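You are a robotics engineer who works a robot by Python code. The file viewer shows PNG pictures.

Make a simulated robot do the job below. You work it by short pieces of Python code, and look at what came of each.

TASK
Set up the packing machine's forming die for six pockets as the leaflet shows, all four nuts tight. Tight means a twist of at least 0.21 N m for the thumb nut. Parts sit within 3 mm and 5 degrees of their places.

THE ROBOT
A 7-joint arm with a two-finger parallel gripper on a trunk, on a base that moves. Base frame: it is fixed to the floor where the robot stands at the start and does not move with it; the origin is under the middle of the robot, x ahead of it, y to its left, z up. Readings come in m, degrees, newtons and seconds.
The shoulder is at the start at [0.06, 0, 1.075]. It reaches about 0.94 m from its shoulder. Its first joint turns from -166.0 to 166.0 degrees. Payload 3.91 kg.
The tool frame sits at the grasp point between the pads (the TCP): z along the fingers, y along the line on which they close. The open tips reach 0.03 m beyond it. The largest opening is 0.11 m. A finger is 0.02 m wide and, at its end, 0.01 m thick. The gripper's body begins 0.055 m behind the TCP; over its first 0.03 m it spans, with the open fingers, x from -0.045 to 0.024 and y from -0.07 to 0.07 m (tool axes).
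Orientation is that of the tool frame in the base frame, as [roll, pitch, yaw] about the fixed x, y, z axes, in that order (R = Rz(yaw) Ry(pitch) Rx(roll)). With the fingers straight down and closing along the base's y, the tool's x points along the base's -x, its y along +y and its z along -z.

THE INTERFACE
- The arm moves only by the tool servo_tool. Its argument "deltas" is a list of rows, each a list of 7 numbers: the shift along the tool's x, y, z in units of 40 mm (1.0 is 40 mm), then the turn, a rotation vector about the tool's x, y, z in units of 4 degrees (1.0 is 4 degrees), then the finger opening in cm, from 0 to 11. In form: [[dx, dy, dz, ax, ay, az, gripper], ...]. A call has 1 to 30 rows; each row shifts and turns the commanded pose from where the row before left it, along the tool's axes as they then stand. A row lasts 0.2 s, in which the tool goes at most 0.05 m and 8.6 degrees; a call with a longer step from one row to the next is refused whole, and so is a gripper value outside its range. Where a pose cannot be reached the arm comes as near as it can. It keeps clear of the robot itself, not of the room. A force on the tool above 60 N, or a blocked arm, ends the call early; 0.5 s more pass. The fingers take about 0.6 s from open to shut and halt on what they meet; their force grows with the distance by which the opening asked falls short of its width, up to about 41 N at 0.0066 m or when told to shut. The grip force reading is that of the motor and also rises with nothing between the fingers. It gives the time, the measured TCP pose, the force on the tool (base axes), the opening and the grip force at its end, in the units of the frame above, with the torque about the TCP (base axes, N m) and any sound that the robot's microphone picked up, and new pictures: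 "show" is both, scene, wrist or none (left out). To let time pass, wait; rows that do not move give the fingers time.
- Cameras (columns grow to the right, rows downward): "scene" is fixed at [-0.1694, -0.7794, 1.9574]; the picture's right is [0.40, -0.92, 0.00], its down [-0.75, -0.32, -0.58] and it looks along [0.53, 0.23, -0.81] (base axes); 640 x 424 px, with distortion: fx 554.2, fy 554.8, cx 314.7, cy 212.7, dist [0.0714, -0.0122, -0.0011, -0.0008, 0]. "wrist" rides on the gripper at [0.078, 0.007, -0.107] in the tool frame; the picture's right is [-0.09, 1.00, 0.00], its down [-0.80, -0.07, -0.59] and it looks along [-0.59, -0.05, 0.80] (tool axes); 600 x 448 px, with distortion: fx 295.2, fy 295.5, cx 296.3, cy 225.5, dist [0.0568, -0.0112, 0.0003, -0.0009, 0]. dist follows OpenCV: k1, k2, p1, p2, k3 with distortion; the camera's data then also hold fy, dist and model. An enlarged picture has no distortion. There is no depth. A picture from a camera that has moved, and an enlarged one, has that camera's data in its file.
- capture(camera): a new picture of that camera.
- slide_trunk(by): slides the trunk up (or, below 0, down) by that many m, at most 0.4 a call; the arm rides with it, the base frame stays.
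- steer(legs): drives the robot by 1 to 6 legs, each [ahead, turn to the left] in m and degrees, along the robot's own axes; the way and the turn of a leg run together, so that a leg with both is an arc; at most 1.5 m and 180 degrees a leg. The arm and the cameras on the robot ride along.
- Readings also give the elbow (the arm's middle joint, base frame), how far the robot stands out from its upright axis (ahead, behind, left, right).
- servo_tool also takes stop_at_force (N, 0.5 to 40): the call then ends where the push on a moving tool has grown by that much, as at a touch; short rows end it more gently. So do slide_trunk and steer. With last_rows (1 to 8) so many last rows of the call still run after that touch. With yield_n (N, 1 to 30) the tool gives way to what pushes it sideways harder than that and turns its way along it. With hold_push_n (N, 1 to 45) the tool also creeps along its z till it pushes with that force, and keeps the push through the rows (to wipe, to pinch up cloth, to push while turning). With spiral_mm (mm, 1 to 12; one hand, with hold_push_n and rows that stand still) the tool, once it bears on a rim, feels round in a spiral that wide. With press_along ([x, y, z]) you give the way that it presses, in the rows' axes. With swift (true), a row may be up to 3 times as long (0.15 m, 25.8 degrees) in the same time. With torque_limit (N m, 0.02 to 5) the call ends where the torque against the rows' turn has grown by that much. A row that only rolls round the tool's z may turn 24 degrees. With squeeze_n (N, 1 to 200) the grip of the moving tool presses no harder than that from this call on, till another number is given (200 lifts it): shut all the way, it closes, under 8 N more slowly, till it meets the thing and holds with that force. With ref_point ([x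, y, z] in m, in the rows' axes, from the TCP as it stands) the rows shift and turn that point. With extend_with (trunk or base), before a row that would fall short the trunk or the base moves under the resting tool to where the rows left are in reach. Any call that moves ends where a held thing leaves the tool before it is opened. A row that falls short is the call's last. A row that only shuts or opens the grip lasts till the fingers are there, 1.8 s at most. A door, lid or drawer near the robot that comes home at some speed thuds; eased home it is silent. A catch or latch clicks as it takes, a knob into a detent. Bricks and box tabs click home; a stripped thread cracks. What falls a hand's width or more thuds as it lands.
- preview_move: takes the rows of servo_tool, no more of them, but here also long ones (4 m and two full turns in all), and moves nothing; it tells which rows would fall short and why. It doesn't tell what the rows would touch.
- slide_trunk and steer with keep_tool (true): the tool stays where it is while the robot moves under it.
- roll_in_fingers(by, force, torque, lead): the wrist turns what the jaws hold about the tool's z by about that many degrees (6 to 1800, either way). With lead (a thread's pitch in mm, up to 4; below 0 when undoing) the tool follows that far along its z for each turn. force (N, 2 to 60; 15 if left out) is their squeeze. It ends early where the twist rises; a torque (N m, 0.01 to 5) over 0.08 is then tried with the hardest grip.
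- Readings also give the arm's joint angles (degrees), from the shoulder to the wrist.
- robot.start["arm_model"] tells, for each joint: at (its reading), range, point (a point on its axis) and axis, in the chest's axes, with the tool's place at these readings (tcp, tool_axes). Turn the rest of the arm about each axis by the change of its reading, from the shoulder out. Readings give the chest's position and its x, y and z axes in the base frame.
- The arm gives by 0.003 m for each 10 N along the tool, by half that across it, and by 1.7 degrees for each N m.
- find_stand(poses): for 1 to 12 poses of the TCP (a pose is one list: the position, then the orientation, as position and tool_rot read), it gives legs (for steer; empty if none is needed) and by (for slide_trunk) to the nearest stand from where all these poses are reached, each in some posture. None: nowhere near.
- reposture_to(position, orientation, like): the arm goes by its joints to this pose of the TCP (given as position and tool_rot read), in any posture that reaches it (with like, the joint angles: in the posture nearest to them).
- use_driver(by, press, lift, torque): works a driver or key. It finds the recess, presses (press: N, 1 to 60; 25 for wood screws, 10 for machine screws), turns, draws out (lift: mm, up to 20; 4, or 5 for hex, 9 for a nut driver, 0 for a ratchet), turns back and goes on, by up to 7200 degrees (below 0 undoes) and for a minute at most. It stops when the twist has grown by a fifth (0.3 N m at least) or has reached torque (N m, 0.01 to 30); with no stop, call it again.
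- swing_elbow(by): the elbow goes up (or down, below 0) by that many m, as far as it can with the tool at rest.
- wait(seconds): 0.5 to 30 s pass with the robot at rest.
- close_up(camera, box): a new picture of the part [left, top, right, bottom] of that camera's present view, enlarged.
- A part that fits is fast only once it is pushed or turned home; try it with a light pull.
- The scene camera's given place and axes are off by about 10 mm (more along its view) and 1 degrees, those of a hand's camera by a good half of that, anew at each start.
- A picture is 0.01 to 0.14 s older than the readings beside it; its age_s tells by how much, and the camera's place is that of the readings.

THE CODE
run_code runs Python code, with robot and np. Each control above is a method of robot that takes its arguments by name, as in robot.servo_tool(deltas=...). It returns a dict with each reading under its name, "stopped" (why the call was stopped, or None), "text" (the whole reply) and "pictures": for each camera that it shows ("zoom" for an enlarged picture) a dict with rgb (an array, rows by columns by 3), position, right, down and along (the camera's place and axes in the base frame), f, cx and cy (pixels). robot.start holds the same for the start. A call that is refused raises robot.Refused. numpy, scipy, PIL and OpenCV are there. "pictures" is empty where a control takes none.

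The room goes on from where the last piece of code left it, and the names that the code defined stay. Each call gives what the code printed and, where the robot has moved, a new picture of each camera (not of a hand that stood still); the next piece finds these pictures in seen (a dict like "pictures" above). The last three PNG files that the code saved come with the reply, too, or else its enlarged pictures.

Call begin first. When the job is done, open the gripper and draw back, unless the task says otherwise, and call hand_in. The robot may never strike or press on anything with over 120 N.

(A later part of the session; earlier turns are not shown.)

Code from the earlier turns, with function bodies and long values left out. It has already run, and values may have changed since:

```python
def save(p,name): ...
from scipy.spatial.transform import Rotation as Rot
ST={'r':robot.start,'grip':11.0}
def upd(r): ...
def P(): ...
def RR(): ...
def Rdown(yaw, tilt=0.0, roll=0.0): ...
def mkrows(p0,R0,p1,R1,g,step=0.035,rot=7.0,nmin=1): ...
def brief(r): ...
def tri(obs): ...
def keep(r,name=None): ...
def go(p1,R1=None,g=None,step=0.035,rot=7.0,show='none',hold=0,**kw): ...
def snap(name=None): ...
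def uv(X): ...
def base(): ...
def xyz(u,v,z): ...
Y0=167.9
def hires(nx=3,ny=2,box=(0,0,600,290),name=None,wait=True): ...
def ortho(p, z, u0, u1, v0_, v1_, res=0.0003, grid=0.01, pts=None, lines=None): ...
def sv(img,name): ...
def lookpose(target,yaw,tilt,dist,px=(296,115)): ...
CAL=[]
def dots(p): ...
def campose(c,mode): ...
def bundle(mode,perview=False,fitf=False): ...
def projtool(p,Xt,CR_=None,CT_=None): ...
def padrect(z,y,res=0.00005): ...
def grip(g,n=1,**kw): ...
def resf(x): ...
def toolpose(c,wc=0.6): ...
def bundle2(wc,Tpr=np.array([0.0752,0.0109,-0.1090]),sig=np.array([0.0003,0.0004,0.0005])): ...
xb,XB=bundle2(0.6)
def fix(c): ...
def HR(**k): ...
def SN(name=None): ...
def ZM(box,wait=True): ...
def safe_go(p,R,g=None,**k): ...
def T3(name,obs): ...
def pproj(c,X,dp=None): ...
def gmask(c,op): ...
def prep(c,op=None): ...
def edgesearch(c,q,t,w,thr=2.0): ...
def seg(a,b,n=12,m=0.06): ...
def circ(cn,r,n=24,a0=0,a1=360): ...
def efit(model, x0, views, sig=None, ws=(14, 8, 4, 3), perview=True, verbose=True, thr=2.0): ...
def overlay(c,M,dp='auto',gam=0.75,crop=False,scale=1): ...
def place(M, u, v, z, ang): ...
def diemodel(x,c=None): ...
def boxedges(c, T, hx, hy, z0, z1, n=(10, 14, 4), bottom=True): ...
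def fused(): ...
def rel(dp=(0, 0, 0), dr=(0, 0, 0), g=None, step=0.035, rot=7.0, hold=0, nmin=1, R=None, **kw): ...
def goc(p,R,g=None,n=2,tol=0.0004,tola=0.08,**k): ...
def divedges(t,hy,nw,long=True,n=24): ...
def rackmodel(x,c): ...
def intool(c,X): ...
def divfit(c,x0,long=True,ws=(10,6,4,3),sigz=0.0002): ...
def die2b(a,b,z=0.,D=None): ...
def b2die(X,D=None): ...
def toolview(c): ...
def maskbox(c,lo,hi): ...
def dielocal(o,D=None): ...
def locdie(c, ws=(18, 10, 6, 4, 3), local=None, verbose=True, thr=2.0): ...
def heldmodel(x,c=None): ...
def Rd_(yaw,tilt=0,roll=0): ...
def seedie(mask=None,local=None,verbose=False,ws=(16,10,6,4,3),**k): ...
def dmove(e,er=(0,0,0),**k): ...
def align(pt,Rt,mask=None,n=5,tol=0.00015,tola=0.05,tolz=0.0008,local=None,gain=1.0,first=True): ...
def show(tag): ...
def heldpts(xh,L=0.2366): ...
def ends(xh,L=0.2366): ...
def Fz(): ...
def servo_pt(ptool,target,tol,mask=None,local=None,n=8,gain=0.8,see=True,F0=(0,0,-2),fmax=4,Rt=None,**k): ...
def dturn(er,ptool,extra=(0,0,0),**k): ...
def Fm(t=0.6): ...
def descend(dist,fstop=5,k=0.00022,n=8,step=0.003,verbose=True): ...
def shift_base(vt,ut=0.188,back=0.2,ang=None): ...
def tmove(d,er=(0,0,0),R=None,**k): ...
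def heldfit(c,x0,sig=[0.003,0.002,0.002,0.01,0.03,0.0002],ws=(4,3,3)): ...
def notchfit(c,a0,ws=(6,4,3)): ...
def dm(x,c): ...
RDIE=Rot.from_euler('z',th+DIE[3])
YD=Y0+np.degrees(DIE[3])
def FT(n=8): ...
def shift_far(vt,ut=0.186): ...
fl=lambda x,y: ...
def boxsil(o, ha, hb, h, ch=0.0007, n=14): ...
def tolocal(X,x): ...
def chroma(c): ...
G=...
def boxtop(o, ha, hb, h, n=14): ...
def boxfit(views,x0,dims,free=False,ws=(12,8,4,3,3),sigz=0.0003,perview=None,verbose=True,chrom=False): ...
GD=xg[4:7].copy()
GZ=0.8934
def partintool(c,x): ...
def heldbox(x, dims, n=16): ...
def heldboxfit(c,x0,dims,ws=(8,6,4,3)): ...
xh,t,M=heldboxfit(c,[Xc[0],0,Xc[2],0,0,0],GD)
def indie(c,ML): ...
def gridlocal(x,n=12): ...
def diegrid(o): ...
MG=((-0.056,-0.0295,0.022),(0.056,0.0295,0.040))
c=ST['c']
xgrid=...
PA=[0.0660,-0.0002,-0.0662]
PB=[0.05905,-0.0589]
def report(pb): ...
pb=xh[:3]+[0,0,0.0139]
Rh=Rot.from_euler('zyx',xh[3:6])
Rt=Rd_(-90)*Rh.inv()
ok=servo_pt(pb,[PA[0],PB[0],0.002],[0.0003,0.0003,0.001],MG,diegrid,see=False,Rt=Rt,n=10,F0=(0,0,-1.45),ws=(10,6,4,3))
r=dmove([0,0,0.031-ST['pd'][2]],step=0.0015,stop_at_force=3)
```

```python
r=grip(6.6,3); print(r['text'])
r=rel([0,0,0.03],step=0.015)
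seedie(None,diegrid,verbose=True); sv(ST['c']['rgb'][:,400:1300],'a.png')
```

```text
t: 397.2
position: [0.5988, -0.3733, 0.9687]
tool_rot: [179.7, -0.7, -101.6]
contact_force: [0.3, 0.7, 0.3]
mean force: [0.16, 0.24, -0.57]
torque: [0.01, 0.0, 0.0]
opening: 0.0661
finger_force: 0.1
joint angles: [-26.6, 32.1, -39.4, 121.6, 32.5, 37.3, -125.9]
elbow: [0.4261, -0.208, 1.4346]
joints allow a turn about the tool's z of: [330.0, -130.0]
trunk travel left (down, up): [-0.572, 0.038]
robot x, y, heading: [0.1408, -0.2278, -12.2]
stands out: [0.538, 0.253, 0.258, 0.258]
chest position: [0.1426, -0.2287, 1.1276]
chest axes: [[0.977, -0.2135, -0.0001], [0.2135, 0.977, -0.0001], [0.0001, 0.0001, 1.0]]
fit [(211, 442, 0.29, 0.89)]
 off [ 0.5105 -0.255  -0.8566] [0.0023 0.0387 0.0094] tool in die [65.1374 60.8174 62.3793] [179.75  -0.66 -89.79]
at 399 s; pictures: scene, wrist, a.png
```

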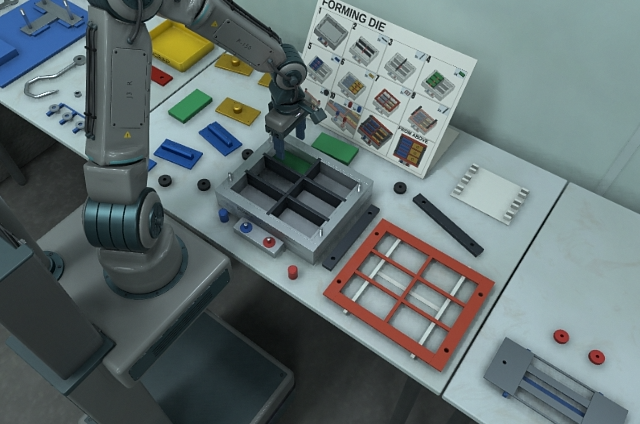

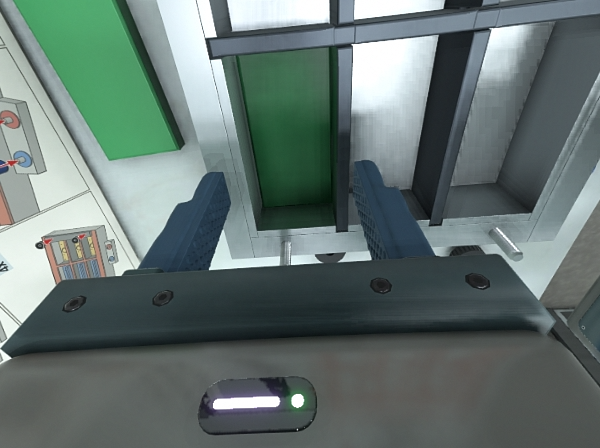

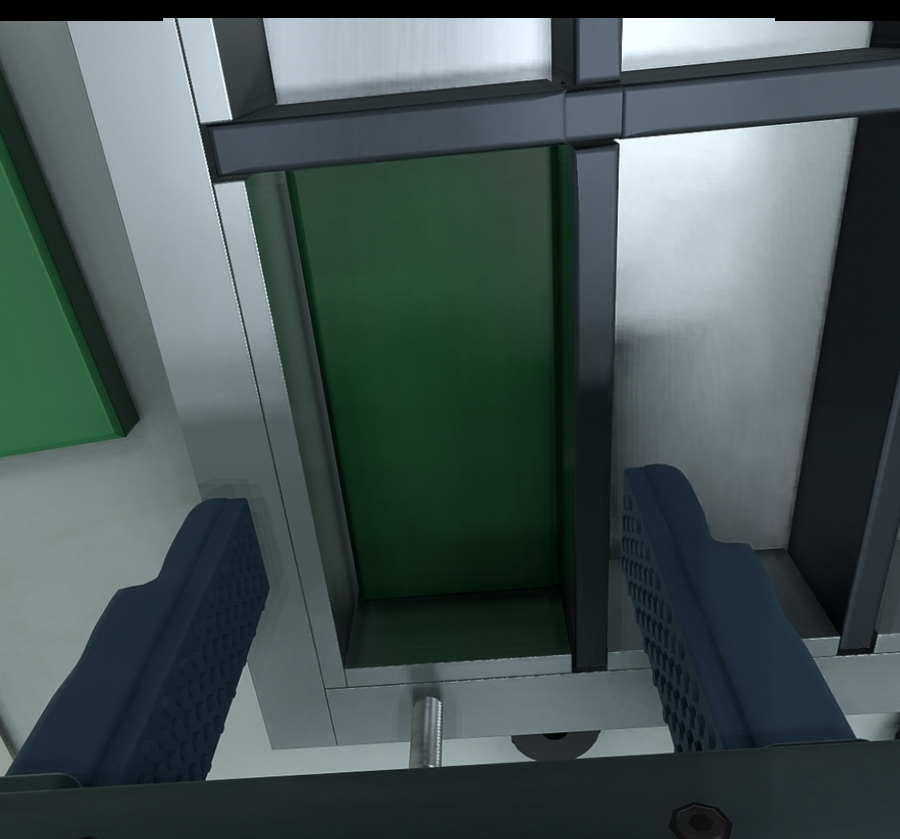

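```python
def rect(a,b,z,ha,hb,n=10): return np.vstack([seg((a+s*ha,b-hb,z),(a+s*ha,b+hb,z),n) for s in(-1,1)]+[seg((a-ha,b+s*hb,z),(a+ha,b+s*hb,z),n//2+2) for s in(-1,1)])
c=ST['c']; sv(overlay(c,indie(c,rect(PA[0],PB[0],-0.0307,0.0282,0.0542)),gam=0.5,crop=True),'a.png')
def pick_green(x,zhover=0.99):
    Yg=Y0+90+np.degrees(x[3])
    safe_go(xyz(x[0],x[1],zhover),Rdown(Yg),g=7.0,step=0.025)
    c=HR(); c['op']=0.07
    x1,ov=boxfit([c],[x[0],x[1],GZ,x[3]],GD,sigz=0.0005,ws=(24,14,8,4,3),chrom=True)
    x1,ov=boxfit([c],x1,GD,sigz=0.0005,ws=(5,4,3)); Xc,yw=partintool(c,x1); print(Xc*1000,yw)
    sv(overlay(*ov[0],crop=True),'b.png')
    return c,x1,Xc,yw
rel([0,0,0.03])
c,x1,Xc,yw=pick_green(G['G1'],1.0)
```

```text
fit [(70, 70, 0.09, 1.0)]
box [ 781.5894 -285.1928  892.586 ] 5.088654038443533 [28.2959 54.3535 12.4352]
fit [(70, 70, 0.22, 0.89)]
box [ 781.5334 -285.2523  892.5841] 5.11551254241334 [28.2984 54.3571 12.4365]
[  1.2808  -1.6052 106.6953] -0.35601740983617824
at 402 s; pictures: scene, wrist, a.png, b.png
```

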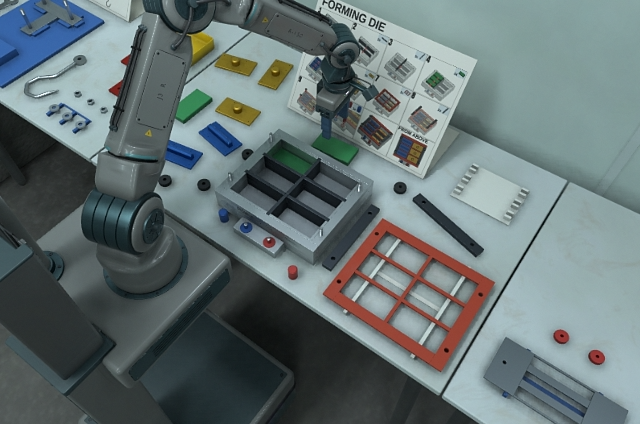

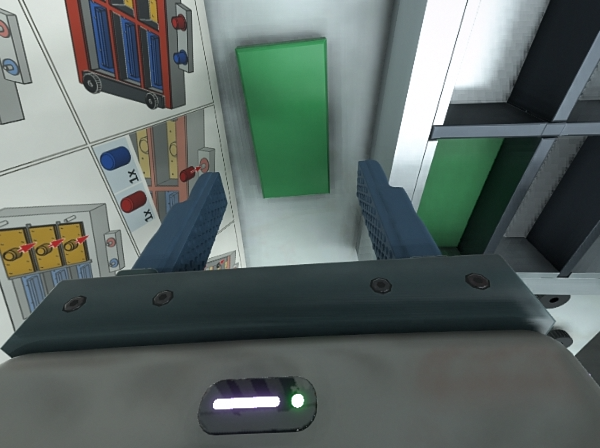

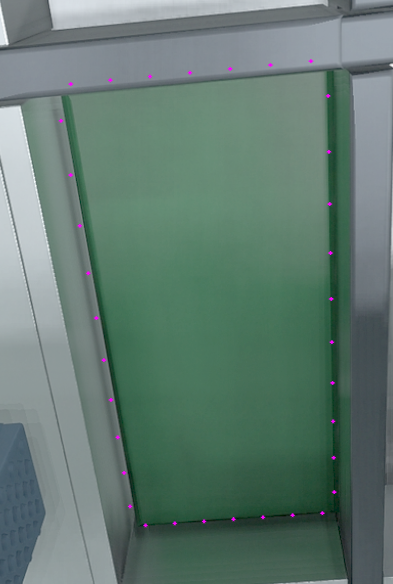

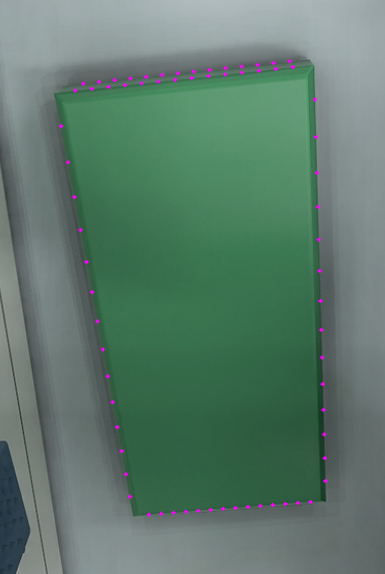

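```python
def grasp_green(c,x1,Xc,yw):
    r=tmove([Xc[0],Xc[1],Xc[2]-0.05],[0,0,yw],R=c['R'],step=0.015); 
    r=tmove([0,0,0.0215],step=0.004,stop_at_force=4); print(brief(r)); assert not r['stopped']
    c=HR(nx=2,ny=1); c['op']=0.07; x1,ov=boxfit([c],x1,GD,sigz=0.001,ws=(12,8,6,4,3)); Xc,yw=partintool(c,x1); print(Xc*1000,yw)
    r=tmove([Xc[0],Xc[1],Xc[2]-0.0252],[0,0,yw if abs(yw)>0.3 else 0],R=c['R'],g=6.3)
    c=HR(nx=2,ny=1); c['op']=0.063; x1,ov=boxfit([c],x1,GD,sigz=0.001,ws=(8,6,4,3)); Xc,yw=partintool(c,x1); print(Xc*1000,yw)
    assert 0.0238<Xc[2]<0.0265
    r=grip(5.9); r=grip(4.5,1); r=upd(robot.wait(seconds=0.6)); print(brief(r))
    r=rel([0,0,0.02],step=0.005); r=rel([0,0,0.075],step=0.02); print(brief(r))
    c=HR(nx=2,ny=2,box=(150,20,450,280)); c['op']=ST['r']['opening']
    xh,t,M=heldboxfit(c,[Xc[0],0,Xc[2],0,0,0],GD); sv(overlay(t,M,crop=True),'b.png')
    return xh
def put_green(xh,a,ztip=0.0012):
    safe_go(die2b(a,0.059,0.095),Rdown(YD+90),step=0.025)
    safe_go(die2b(a,0.059,0.052),Rdown(YD+90),step=0.01)
    pb=xh[:3]+[0,0,0.0139]; Rt=Rd_(-90)*Rot.from_euler('zyx',xh[3:6]).inv()
    seedie(MG,diegrid,verbose=True)
    ok=servo_pt(pb,[a,PB[0],0.002],[0.0003,0.0003,0.001],MG,diegrid,see=False,Rt=Rt,n=10,F0=(0,0,-1.45),ws=(10,6,4,3)); print(ok)
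    r=dmove([0,0,0.03+ztip-ST['pd'][2]],step=0.0015,stop_at_force=3); print(brief(r))
    seedie(MG,diegrid,ws=(10,6,4,3)); q=report(pb); print(FT(3)); sv(overlay(ST['c'],ST['c']['M'])[:,400:1300],'a.png')
    return pb
xh=grasp_green(c,x1,Xc,yw)
safe_go(xyz(0.75,-0.28,1.035),Rdown(YD+90),step=0.025)
pb=put_green(xh,PA[1],ztip=-0.001)
```

```text
p [ 0.7048 -0.443   0.9235] rot [-179.9    0.5  -96.9] F [0.8 0.  0.2] T [-0.03 -0.01  0.02] open 0.0699 ff 0.1 stop None
fit [(56, 70, 0.1, 1.0)]
box [ 779.8817 -286.4688  892.5139] 5.046402765694232 [28.2946 54.3593 12.4353]
[ 0.3461  1.0808 30.2313] 0.17014964316040826
fit [(52, 70, 0.13, 0.98)]
box [ 780.9698 -285.6137  893.0745] 5.069723860871402 [28.2961 54.3592 12.4347]
[-0.2818  0.1142 25.607 ] 0.19457518907280544
p [ 0.7051 -0.4436  0.9191] rot [-180.     0.5  -96.9] F [-0.3 -0.7  0.7] T [-0.09  0.03  0.01] open 0.0559 ff 40.5 stop None
p [ 0.7045 -0.442   1.0132] rot [-180.     0.5  -96.9] F [ 0.   0.4 -1.8] T [ 0.05  0.02 -0.02] open 0.0559 ff 40.9 stop None
fit [(75, 112, 0.15, 0.99)]
 held [-0.1868  0.0561 24.3327] [0.15   0.4055 0.0711]
fit [(135, 442, 0.33, 0.87)]
 off [0.0887 0.2391 0.2797] [ 0.0165  0.0808 -0.0325] tool in die [-0.7285 55.9972 54.0753] [179.89   0.23 -90.07]
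0 err [  0.65   2.71 -13.84] rot [ 0.18 -0.03  0.22] F [-0.1, -0.2, -1.3] off [0.1 0.2 0.3]
1 err [-0.18  0.12  0.39] rot [ 0.15 -0.01  0.23] F [0.7, 0.2, -2.4] off [ 0.2 -0.1  0.4]
True
p [ 0.5355 -0.3606  0.973 ] rot [ 179.9    0.3 -101.8] F [-0.4  0.2 -1.4] T [-0.02  0.01  0.07] open 0.0559 ff 41.1 stop stopped in row 7: the force on the tool changed by as much as was asked; the commanded pose now lies on the row's line, as far along as the tool got
part [ 0.64 59.57 -3.56] tool z 34.67 rot [ -0.07   0.21 -90.04] F [0.6, -0.2, -1.3] T [-0.01, 0.03, 0.02]
(array([-0.3883, -1.2389, -1.0667]), array([-0.0374,  0.016 ,  0.0267]))
at 422 s; pictures: scene, wrist, b.png, a.png
```

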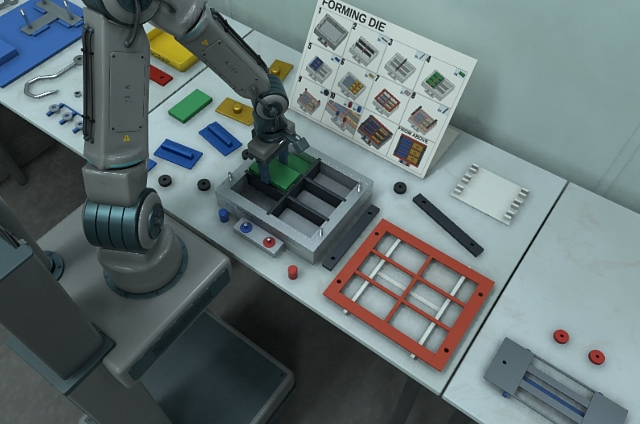

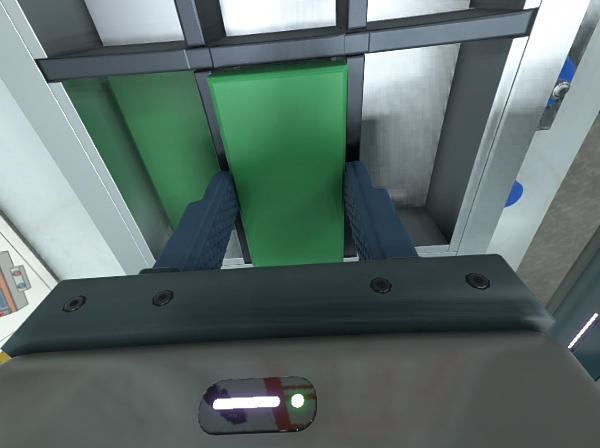

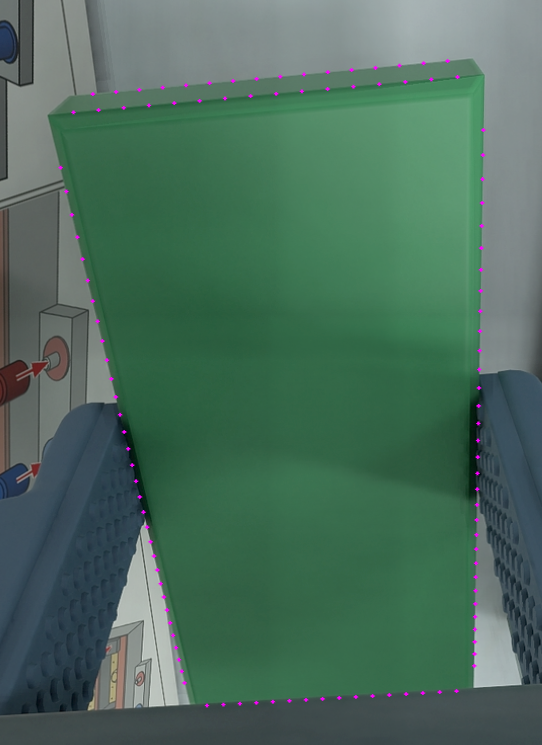

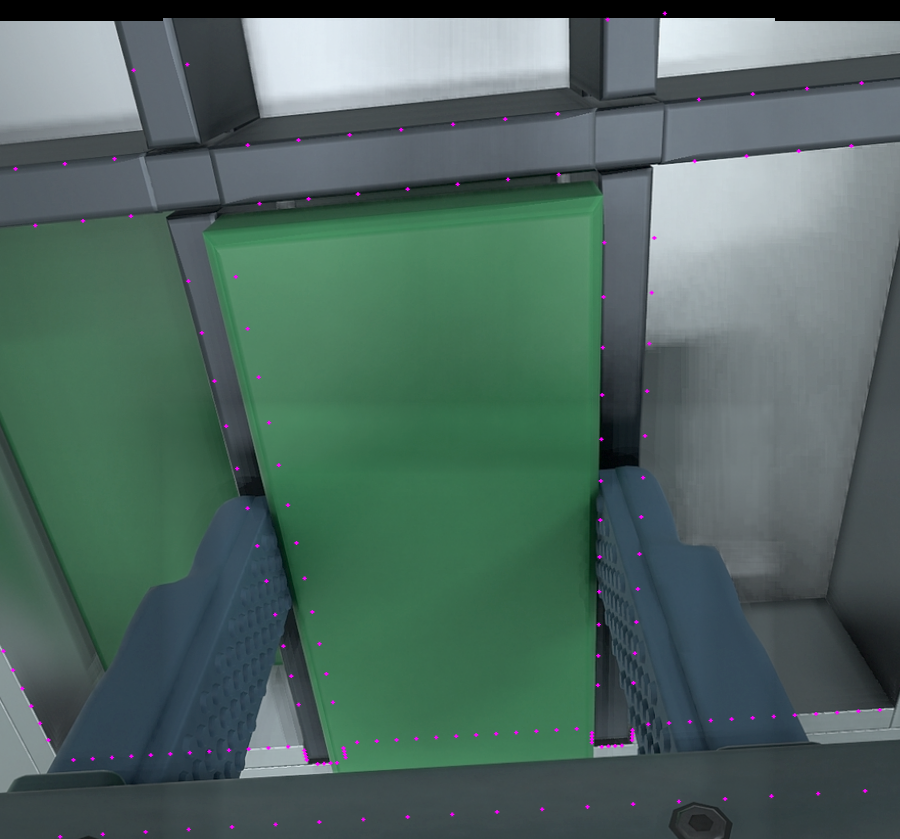

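```python
dmove([-0.0006,-0.0007,0.0005]); seedie(MG,diegrid,ws=(10,6,4,3)); q=report(pb)
r=dmove([0,0,0.029-ST['pd'][2]],step=0.0015,stop_at_force=3.5); print(brief(r))
seedie(MG,diegrid,ws=(10,6,4,3)); q=report(pb); print(FT(3)); sv(overlay(ST['c'],ST['c']['M'])[:,400:1300],'a.png')
```

```text
part [ 0.63 59.58 -3.56] tool z 34.67 rot [ -0.08   0.22 -90.04] F [0.1, -0.5, -2.1] T [0.01, 0.0, 0.01]
p [ 0.5351 -0.3613  0.9686] rot [ 179.9    0.  -101.9] F [-0.9 -0.1  0.1] T [-0.02 -0.06 -0.01] open 0.0559 ff 41.2 stop stopped in row 4: the force on the tool changed by as much as was asked; the commanded pose now lies on the row's line, as far along as the tool got
part [-0.49 59.19 -7.34] tool z 30.89 rot [  0.11   0.22 -90.05] F [0.7, 0.9, -0.4] T [-0.03, -0.03, 0.01]
(array([ 0.2076,  0.9628, -0.5667]), array([ 0.0306, -0.0651,  0.01  ]))
at 427 s; pictures: scene, wrist, a.png
```

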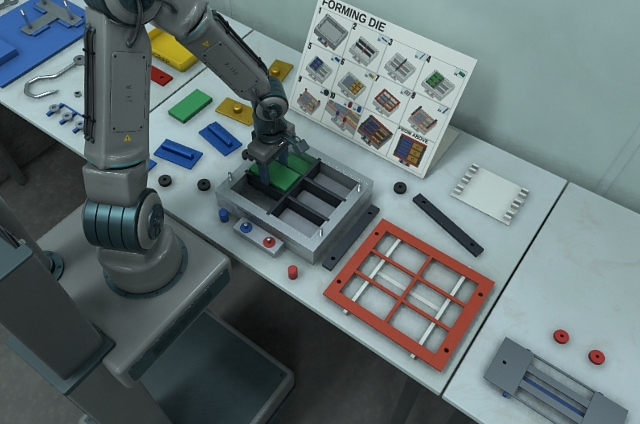

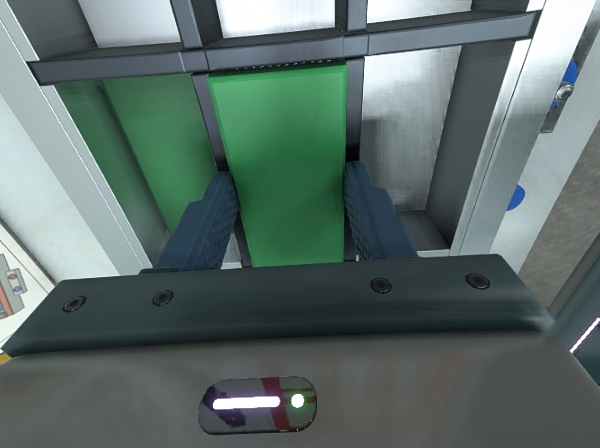

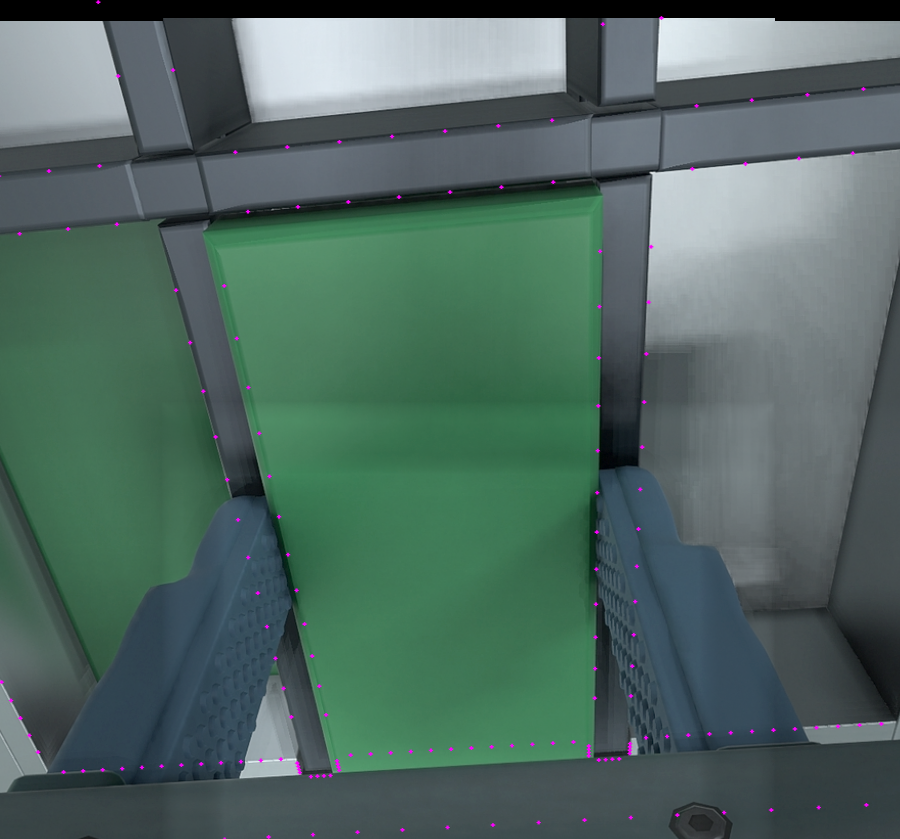

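```python
def release_green(a):
    r=grip(6.6,3); print([l for l in r['text'].split('\n') if 'sound' in l.lower()],r['stopped'])
    r=rel([0,0,0.03],step=0.015)
    seedie(None,diegrid,verbose=True); c=ST['c']; sv(overlay(c,indie(c,rect(a,PB[0],-0.0307,0.0282,0.0542)),gam=0.5,crop=True),'a.png')
release_green(PA[1])
rel([0,0,0.035])
x=list(G['G3']); x[3]=np.radians(90.5-180)
safe_go(xyz(0.64,-0.05,1.04),Rdown(Y0+45),step=0.03)
c,x1,Xc,yw=pick_green(x,1.0); print(ST['r']['joint angles'])
```

```text
[] None
fit [(224, 442, 0.38, 0.81)]
 off [ 0.602  -0.2545 -0.4327] [-0.0005  0.149   0.0297] tool in die [-0.5618 59.3894 62.3061] [-180.      0.25  -90.02]
fit [(70, 70, 0.13, 1.0)]
box [676.8281 111.6819 893.433 ] -91.3262747108204 [28.3098 54.3521 12.4331]
fit [(70, 70, 0.09, 1.0)]
box [676.7197 111.6939 893.8399] -91.31069322971744 [28.3258 54.3457 12.4348]
[ -1.2683  -0.3479 103.9454] 1.818576708248695
[-73.1, 48.1, -54.9, 99.2, 45.9, 58.0, 0.2]
at 435 s; pictures: scene, wrist, a.png, b.png
```

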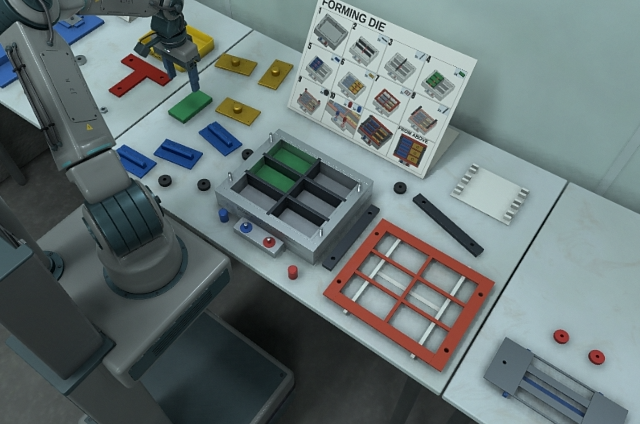

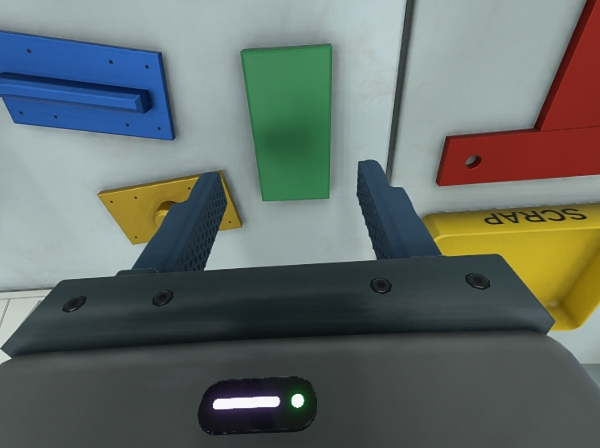

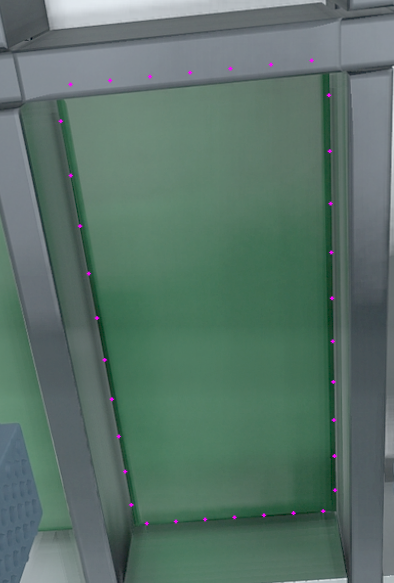

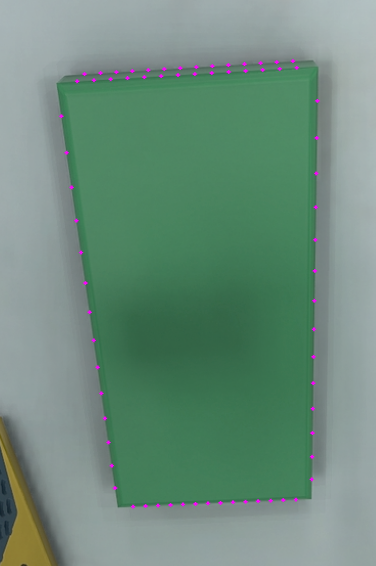

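```python
xh=grasp_green(c,x1,Xc,yw)
safe_go(xyz(0.62,-0.05,1.04),Rdown(YD+60),step=0.025)
safe_go(xyz(0.56,-0.2,1.04),Rdown(YD+90),step=0.025)
pb=put_green(xh,PA[2],ztip=0.0012); print(ST['r']['joint angles'])
```

```text
p [ 0.6858 -0.035   0.9244] rot [179.7   0.2 166.4] F [-0.5  0.1 -0.9] T [0.   0.01 0.03] open 0.0700 ff 0.0 stop None
fit [(56, 70, 0.11, 1.0)]
box [677.4517 111.5062 894.5245] -91.33040979763851 [28.2969 54.3592 12.4334]
[-0.0036  1.86   30.3343] -0.0955598962050419
fit [(52, 70, 0.1, 1.0)]
box [677.5062 111.4898 892.9772] -91.32440018538023 [28.2926 54.3592 12.4335]
[ 0.0149 -0.0375 25.288 ] -0.09602203638550574
p [ 0.6858 -0.033   0.9187] rot [179.7   0.2 166.4] F [ 0.3 -1.3 -0.2] T [ 0.02 -0.05 -0.01] open 0.0559 ff 41.1 stop None
p [ 0.6837 -0.0326  1.0126] rot [179.7   0.2 166.4] F [ 0.3  0.6 -1.7] T [ 0.   -0.01 -0.01] open 0.0559 ff 41.0 stop None
fit [(75, 112, 0.13, 1.0)]
 held [-0.0328  0.0329 24.9788] [-0.1294  0.1037  0.0739]
fit [(81, 442, 0.32, 0.9)]
 off [-0.6525  0.0344 -0.3988] [-0.1127 -0.06    0.0038] tool in die [-65.8107  56.9864  50.7472] [-179.86   -0.18  -90.17]
0 err [-0.45  2.15 -9.87] rot [0.28 0.21 0.04] F [0.3, -0.5, -1.5] off [-0.7  0.  -0.4]
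1 err [ 0.67 -1.41 -0.49] rot [0.31 0.33 0.05] F [-0.8, -0.2, -2.3] off [-0.3  0.2  0. ]
2 err [-0.02 -0.67 -0.07] rot [0.29 0.32 0.05] F [0.2, -0.7, -2.5] off [-0.3 -0.5  0.4]
3 err [-0.04 -0.78  0.02] rot [0.28 0.35 0.08] F [-0.6, -0.2, -1.0] off [-0.2 -0.5  0.4]
4 err [-0.02  0.75 -0.25] rot [ 0.61 -0.09 -0.46] F [-0.5, 0.7, -0.8] off [-0.6  0.1  0.5]
5 err [-0.09  0.41  0.3 ] rot [-0.12  0.07  0.08] F [0.1, -0.5, -1.4] off [-0.3 -0.1  0.1]
6 err [-0.2   0.39 -0.45] rot [-0.11  0.02  0.05] F [-0.2, 0.5, -1.1] off [-0.3  0.3  0. ]
7 err [ 0.4  -0.6  -0.08] rot [-0.13  0.04  0.07] F [-0.9, 0.7, -1.9] off [ 0.1 -0.2 -0.5]
8 err [ 0.53 -0.23  1.66] rot [-0.17  0.15 -0.04] F [1.2, 0.1, -1.2] off [ 0.1 -0.   1.4]
9 err [ 0.05 -0.28  0.14] rot [-0.02 -0.08 -0.02] F [0.2, 0.4, -1.6] off [-0.1 -0.   1. ]
True
p [ 0.4694 -0.3491  0.9756] rot [ 179.9    0.2 -102.1] F [-0.4  0.2 -1.7] T [ 0.03  0.01 -0.01] open 0.0559 ff 40.9 stop stopped in row 6: the force on the tool changed by as much as was asked; the commanded pose now lies on the row's line, as far along as the tool got
part [-67.06  58.28  -3.37] tool z 35.51 rot [  0.1    0.11 -90.15] F [0.4, 0.2, -2.1] T [0.01, 0.02, 0.0]
(array([-0.2528, -0.2571, -1.8333]), array([-0.017 , -0.0001,  0.    ]))
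[-32.3, 17.9, -45.8, 144.9, 30.8, 25.8, -130.6]
at 465 s; pictures: scene, wrist, b.png, a.png
```

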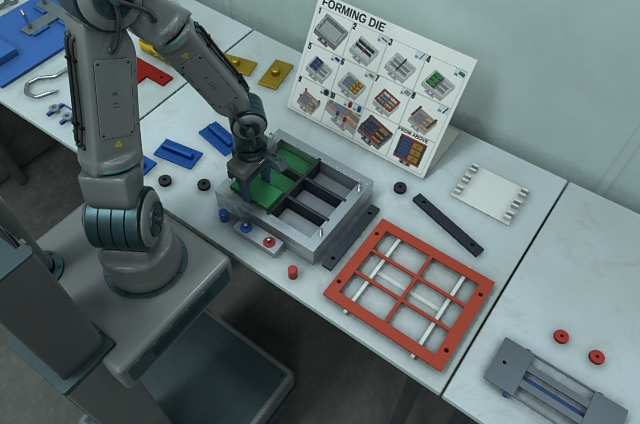

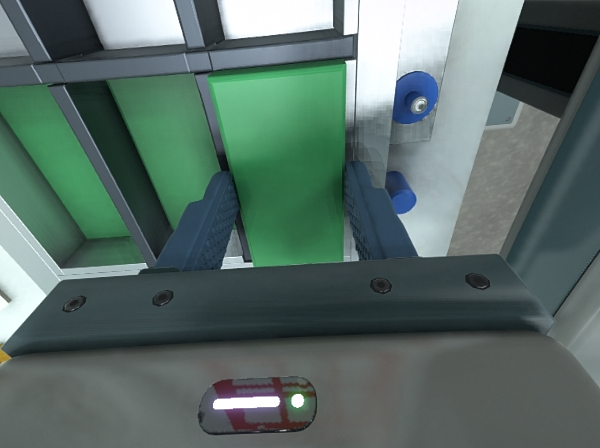

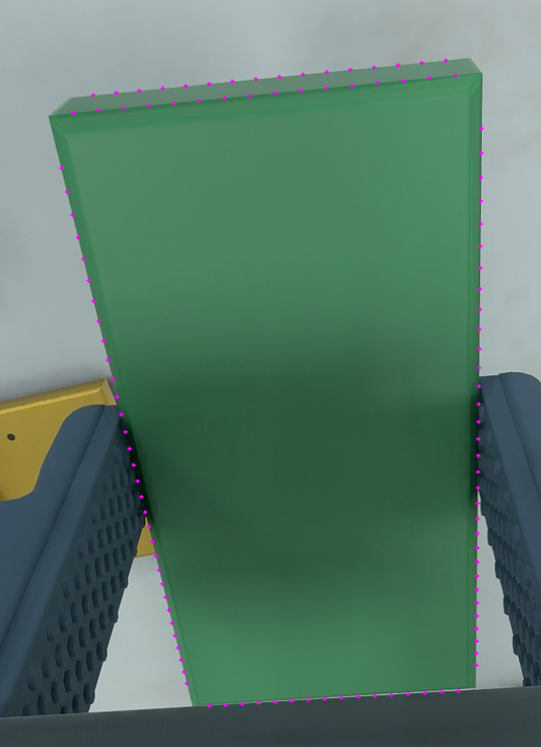

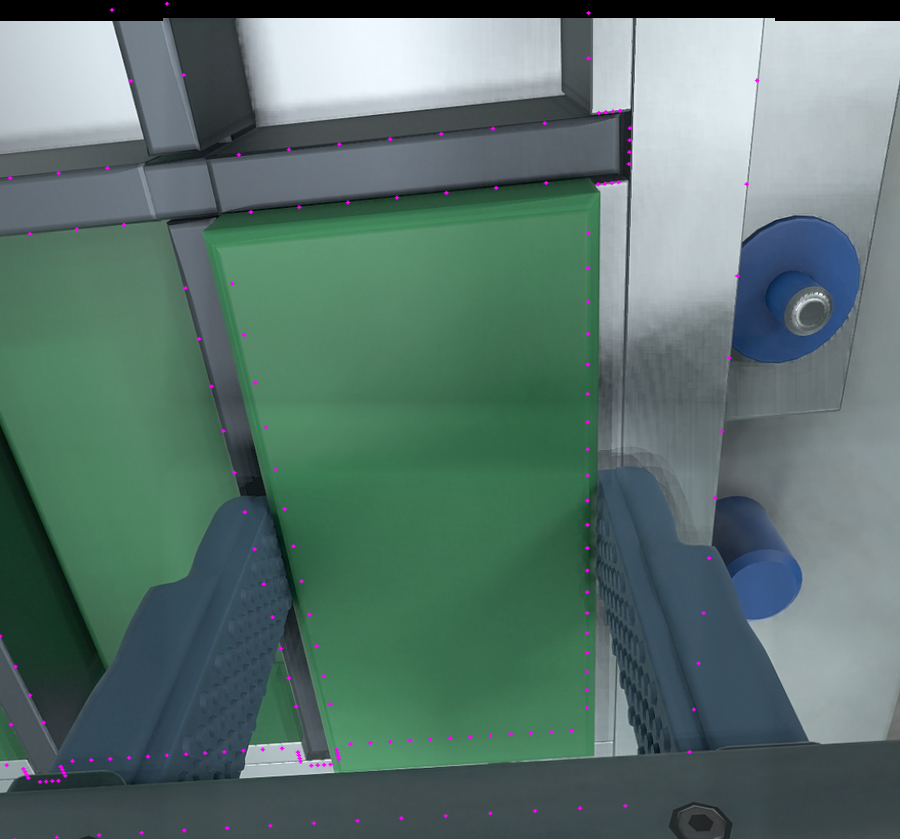

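```python
dmove([0.0006,0.0008,0.001])
ok=servo_pt(pb,[PA[2],PB[0],-0.0015],[0.0005,0.0005,0.0015],MG,diegrid,n=4,F0=(0,0,-1.45),ws=(10,6,4,3))
r=dmove([0,0,0.0312-ST['pd'][2]],step=0.0015,stop_at_force=3.5); print(brief(r))
seedie(MG,diegrid,ws=(10,6,4,3)); q=report(pb); print(FT(3),ST['r']['joint angles']); sv(overlay(ST['c'],ST['c']['M'])[:,400:1300],'a.png')
```

```text
0 err [ 0.39 -0.69  0.35] rot [  0.06   0.12 -90.18] F [0.4, 0.2, -1.9] off [ 0.5 -0.4  2.5]
1 err [-0.2   0.04  0.78] rot [  0.05   0.03 -90.17] F [0.4, 0.3, -1.8] off [-0.4 -0.5  2.4]
p [ 0.4707 -0.3485  0.97  ] rot [-180.     0.2 -102.1] F [-0.2  0.4 -1.5] T [0.02 0.01 0.  ] open 0.0559 ff 41.1 stop None
part [-65.68  59.39  -7.33] tool z 31.55 rot [ -0.13   0.05 -90.15] F [-0.3, -0.4, -1.3] T [0.01, 0.03, 0.02]
(array([-0.261 , -0.0545, -1.3   ]), array([ 0.0105, -0.0012,  0.0167])) [-31.2, 18.6, -44.4, 144.8, 32.0, 25.2, -131.5]
at 471 s; pictures: scene, wrist, a.png
```

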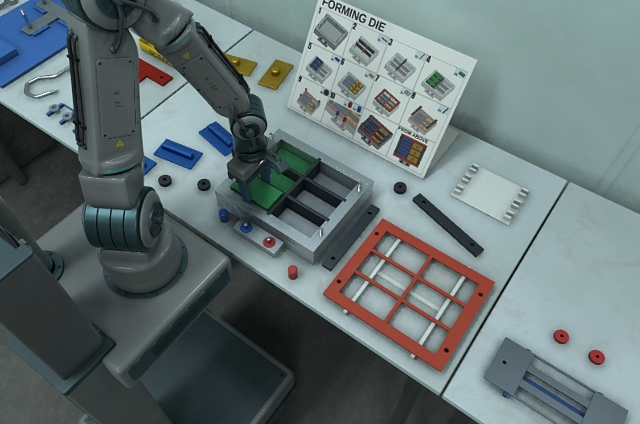

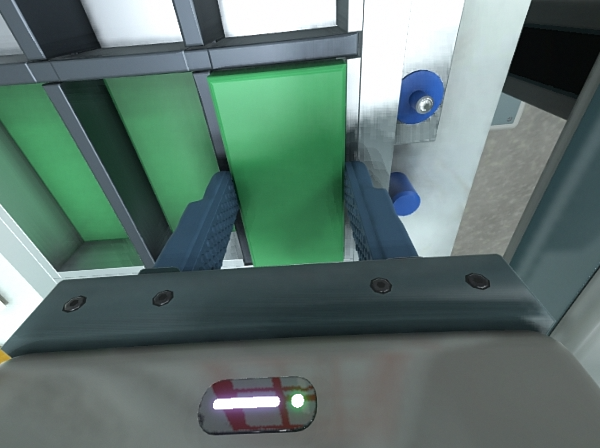

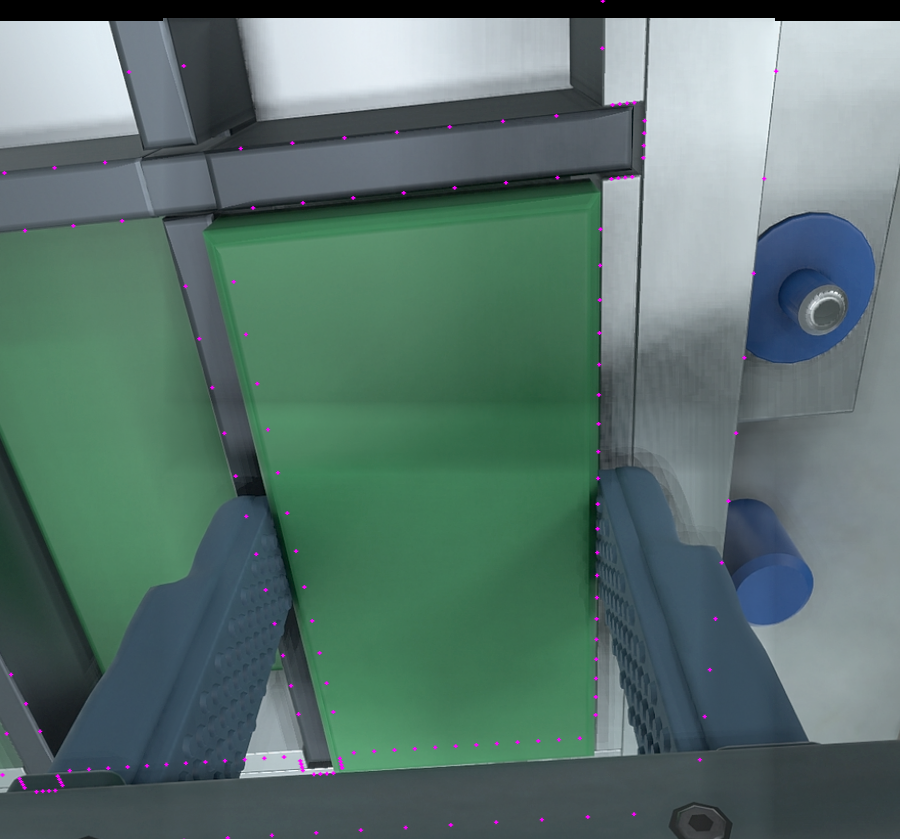

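```python
release_green(PA[2])
rel([0.02,0,0.04])
BL=dict(B1=[0.639,-0.0285,np.radians(-10.5)],B2=[0.536,0.0225,np.radians(10)],B3=[0.45,0.10,np.radians(0)])
safe_go(xyz(0.58,-0.02,1.07),Rdown(Y0+90),g=9)
c=HR(); BV=[c]; save(c,'b.png')
```

```text
[] None
fit [(168, 442, 0.34, 0.84)]
 off [-0.4848 -0.3873 -0.272 ] [-0.0508  0.0683  0.0329] tool in die [-64.6644  59.1869  62.6582] [179.66   0.66 -90.21]
at 476 s; pictures: scene, wrist, a.png, b.png
```

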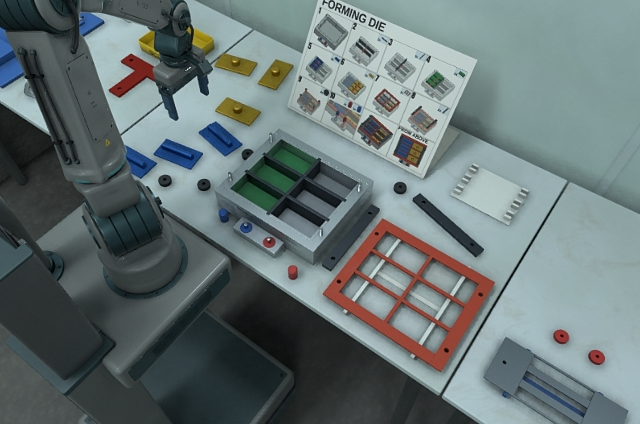

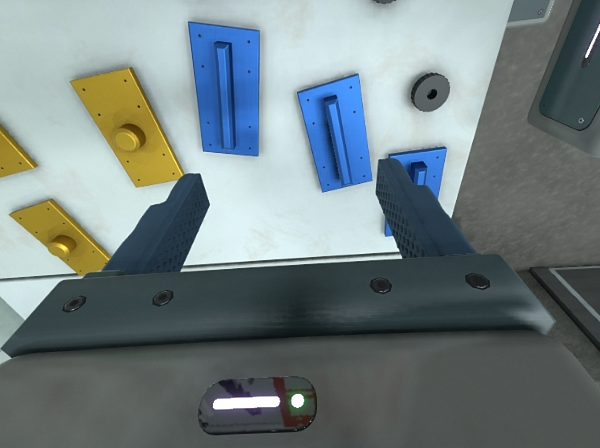

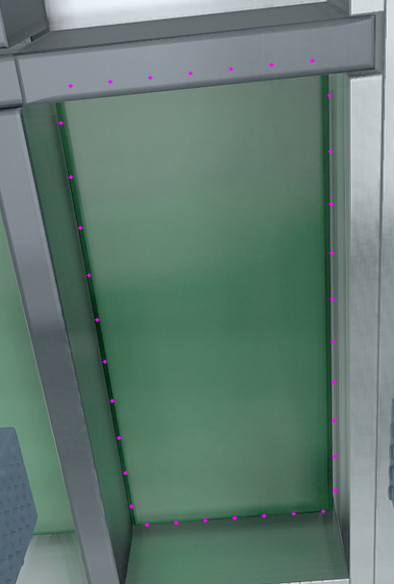

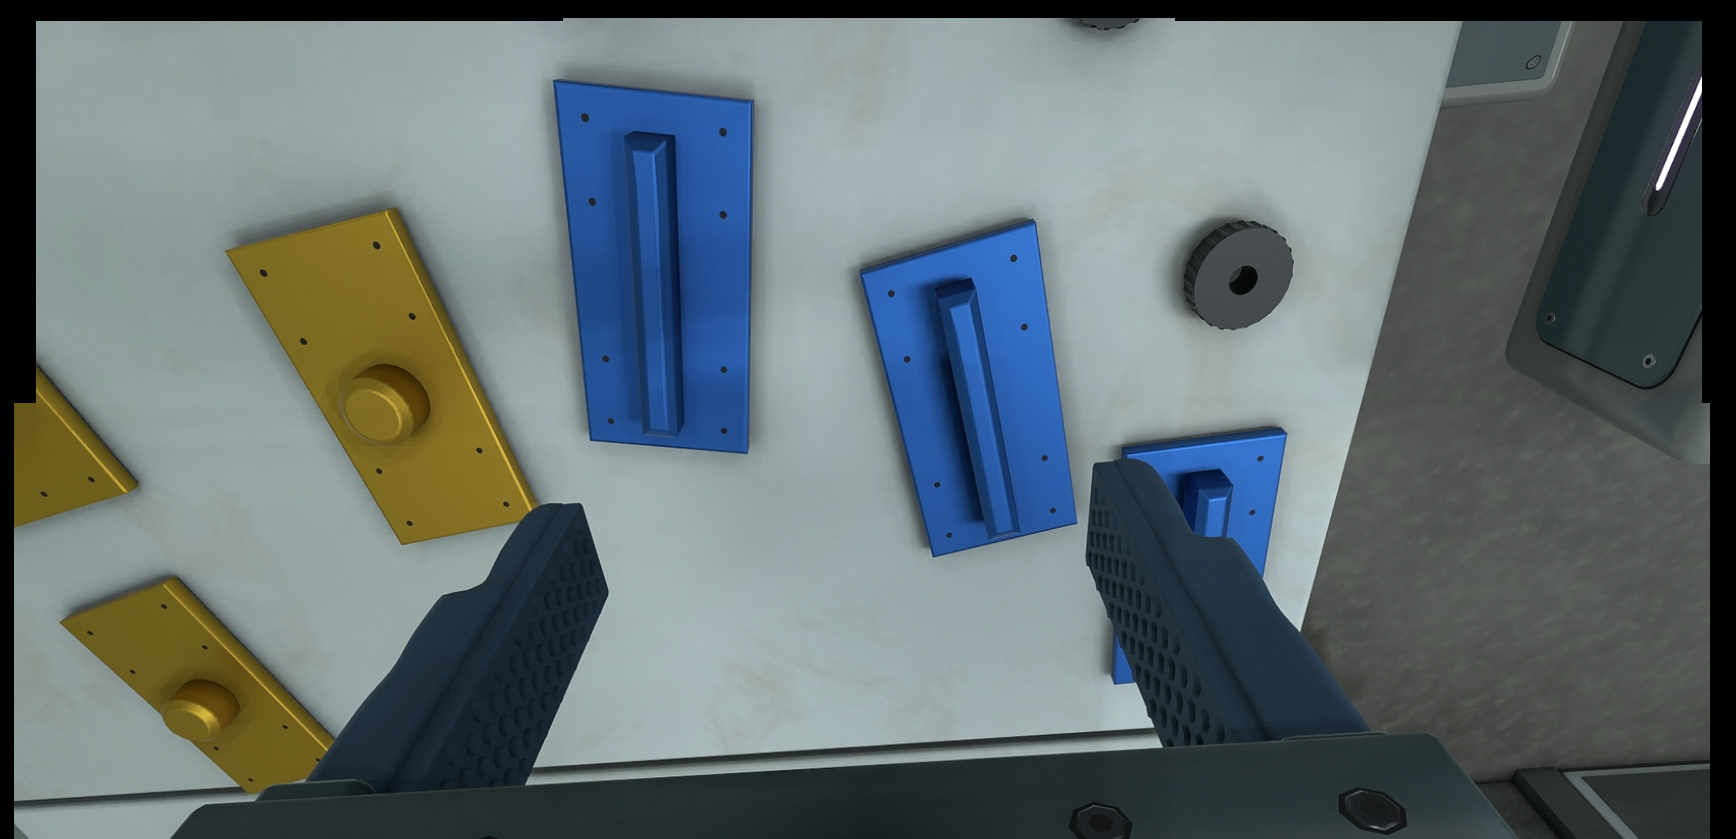

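```python
Q=uv(XB)
def patt(cn):
    S=Q[np.linalg.norm(Q[:,:2]-cn,axis=1)<0.056][:,:2]; m=S.mean(0); u_,s_,vt=np.linalg.svd(S-m); d=vt[0]*np.sign(vt[0][1]); n=np.array([d[1],-d[0]])
    print(len(S),m*1000,np.degrees(np.arctan2(-d[0],d[1])),np.round(np.c_[(S-m)@n,(S-m)@d]*1000,2).tolist()); return np.r_[m,0.8869,np.arctan2(-d[0],d[1])]
b1=patt([0.639,-0.0285]); y1=patt([0.742,-0.003])
def plate_edges(x,c,kind):
    ha,hb,h,ra,rb,rh=x[4:10]; o=tolocal(c['position'],x); L=[]
    for s in(-1,1):
        L.append(seg((s*ha,-hb,-0.0006 if s*o[0]<ha else -h),(s*ha,hb,-0.0006 if s*o[0]<ha else -h),14)); L.append(seg((-ha,s*hb,-0.0006 if s*o[1]<hb else -h),(ha,s*hb,-0.0006 if s*o[1]<hb else -h),10))
    return place(np.vstack(L),*x[:4])
vs=[chroma(c) for c in CAL[:6]]
for x0 in (b1,y1):
    xx=efit(lambda x,c:plate_edges(np.r_[x,0,0,0],c,0),np.r_[x0,0.028,0.054,0.006],vs,sig=[0.001,0.001,0.00005,0.01,0.003,0.003,0.003],ws=(8,5,4,3),thr=1.5); print(xx*1000)
c=BV[0]
T3('ridge top',[(c,(638,153)),(CAL[0],(456/0.6,238/0.6)),(CAL[2],(487/0.6,138/0.6))])
im=np.hstack([ortho(CAL[k],0.8869,0.60,0.78,-0.09,0.06,res=0.0002,grid=0.01) for k in (0,2)]); sv(im,'a.png')
```

```text
8 [638.3397 -27.4968] -10.0611528872609 [[19.98, 45.97], [19.98, 23.98], [-19.99, 45.96], [-19.99, 23.97], [19.99, -23.97], [19.99, -45.95], [-19.98, -23.99], [-19.98, -45.97]]
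8 [739.3428  -0.2338] 6.815556207142275 [[20.04, 46.01], [19.96, 24.01], [-20.01, 23.97], [-20.05, 45.95], [20.0, -23.96], [20.01, -45.95], [-19.99, -24.02], [-19.96, -46.0]]
fit [(48, 48, 0.07, 1.0), (48, 48, 0.04, 1.0), (48, 48, 0.07, 1.0), (37, 48, 0.07, 1.0), (47, 48, 0.08, 0.98), (48, 48, 0.08, 1.0)]
[ 638.2388  -27.3953  886.9012 -174.3904   28.3107   54.2289    1.8211]
fit [(48, 48, 0.04, 1.0), (42, 48, 0.1, 1.0), (40, 48, 0.04, 1.0), (7, 48, 0.03, 1.0), (30, 48, 0.08, 0.97), (33, 48, 0.07, 1.0)]
[739.5811   0.0665 886.9064 120.1555  28.1301  54.2218   6.8064]
ridge top [633.6717 -67.2117 902.2472] [0.8, 1.0, 0.5]
at 476 s; pictures: a.png
```

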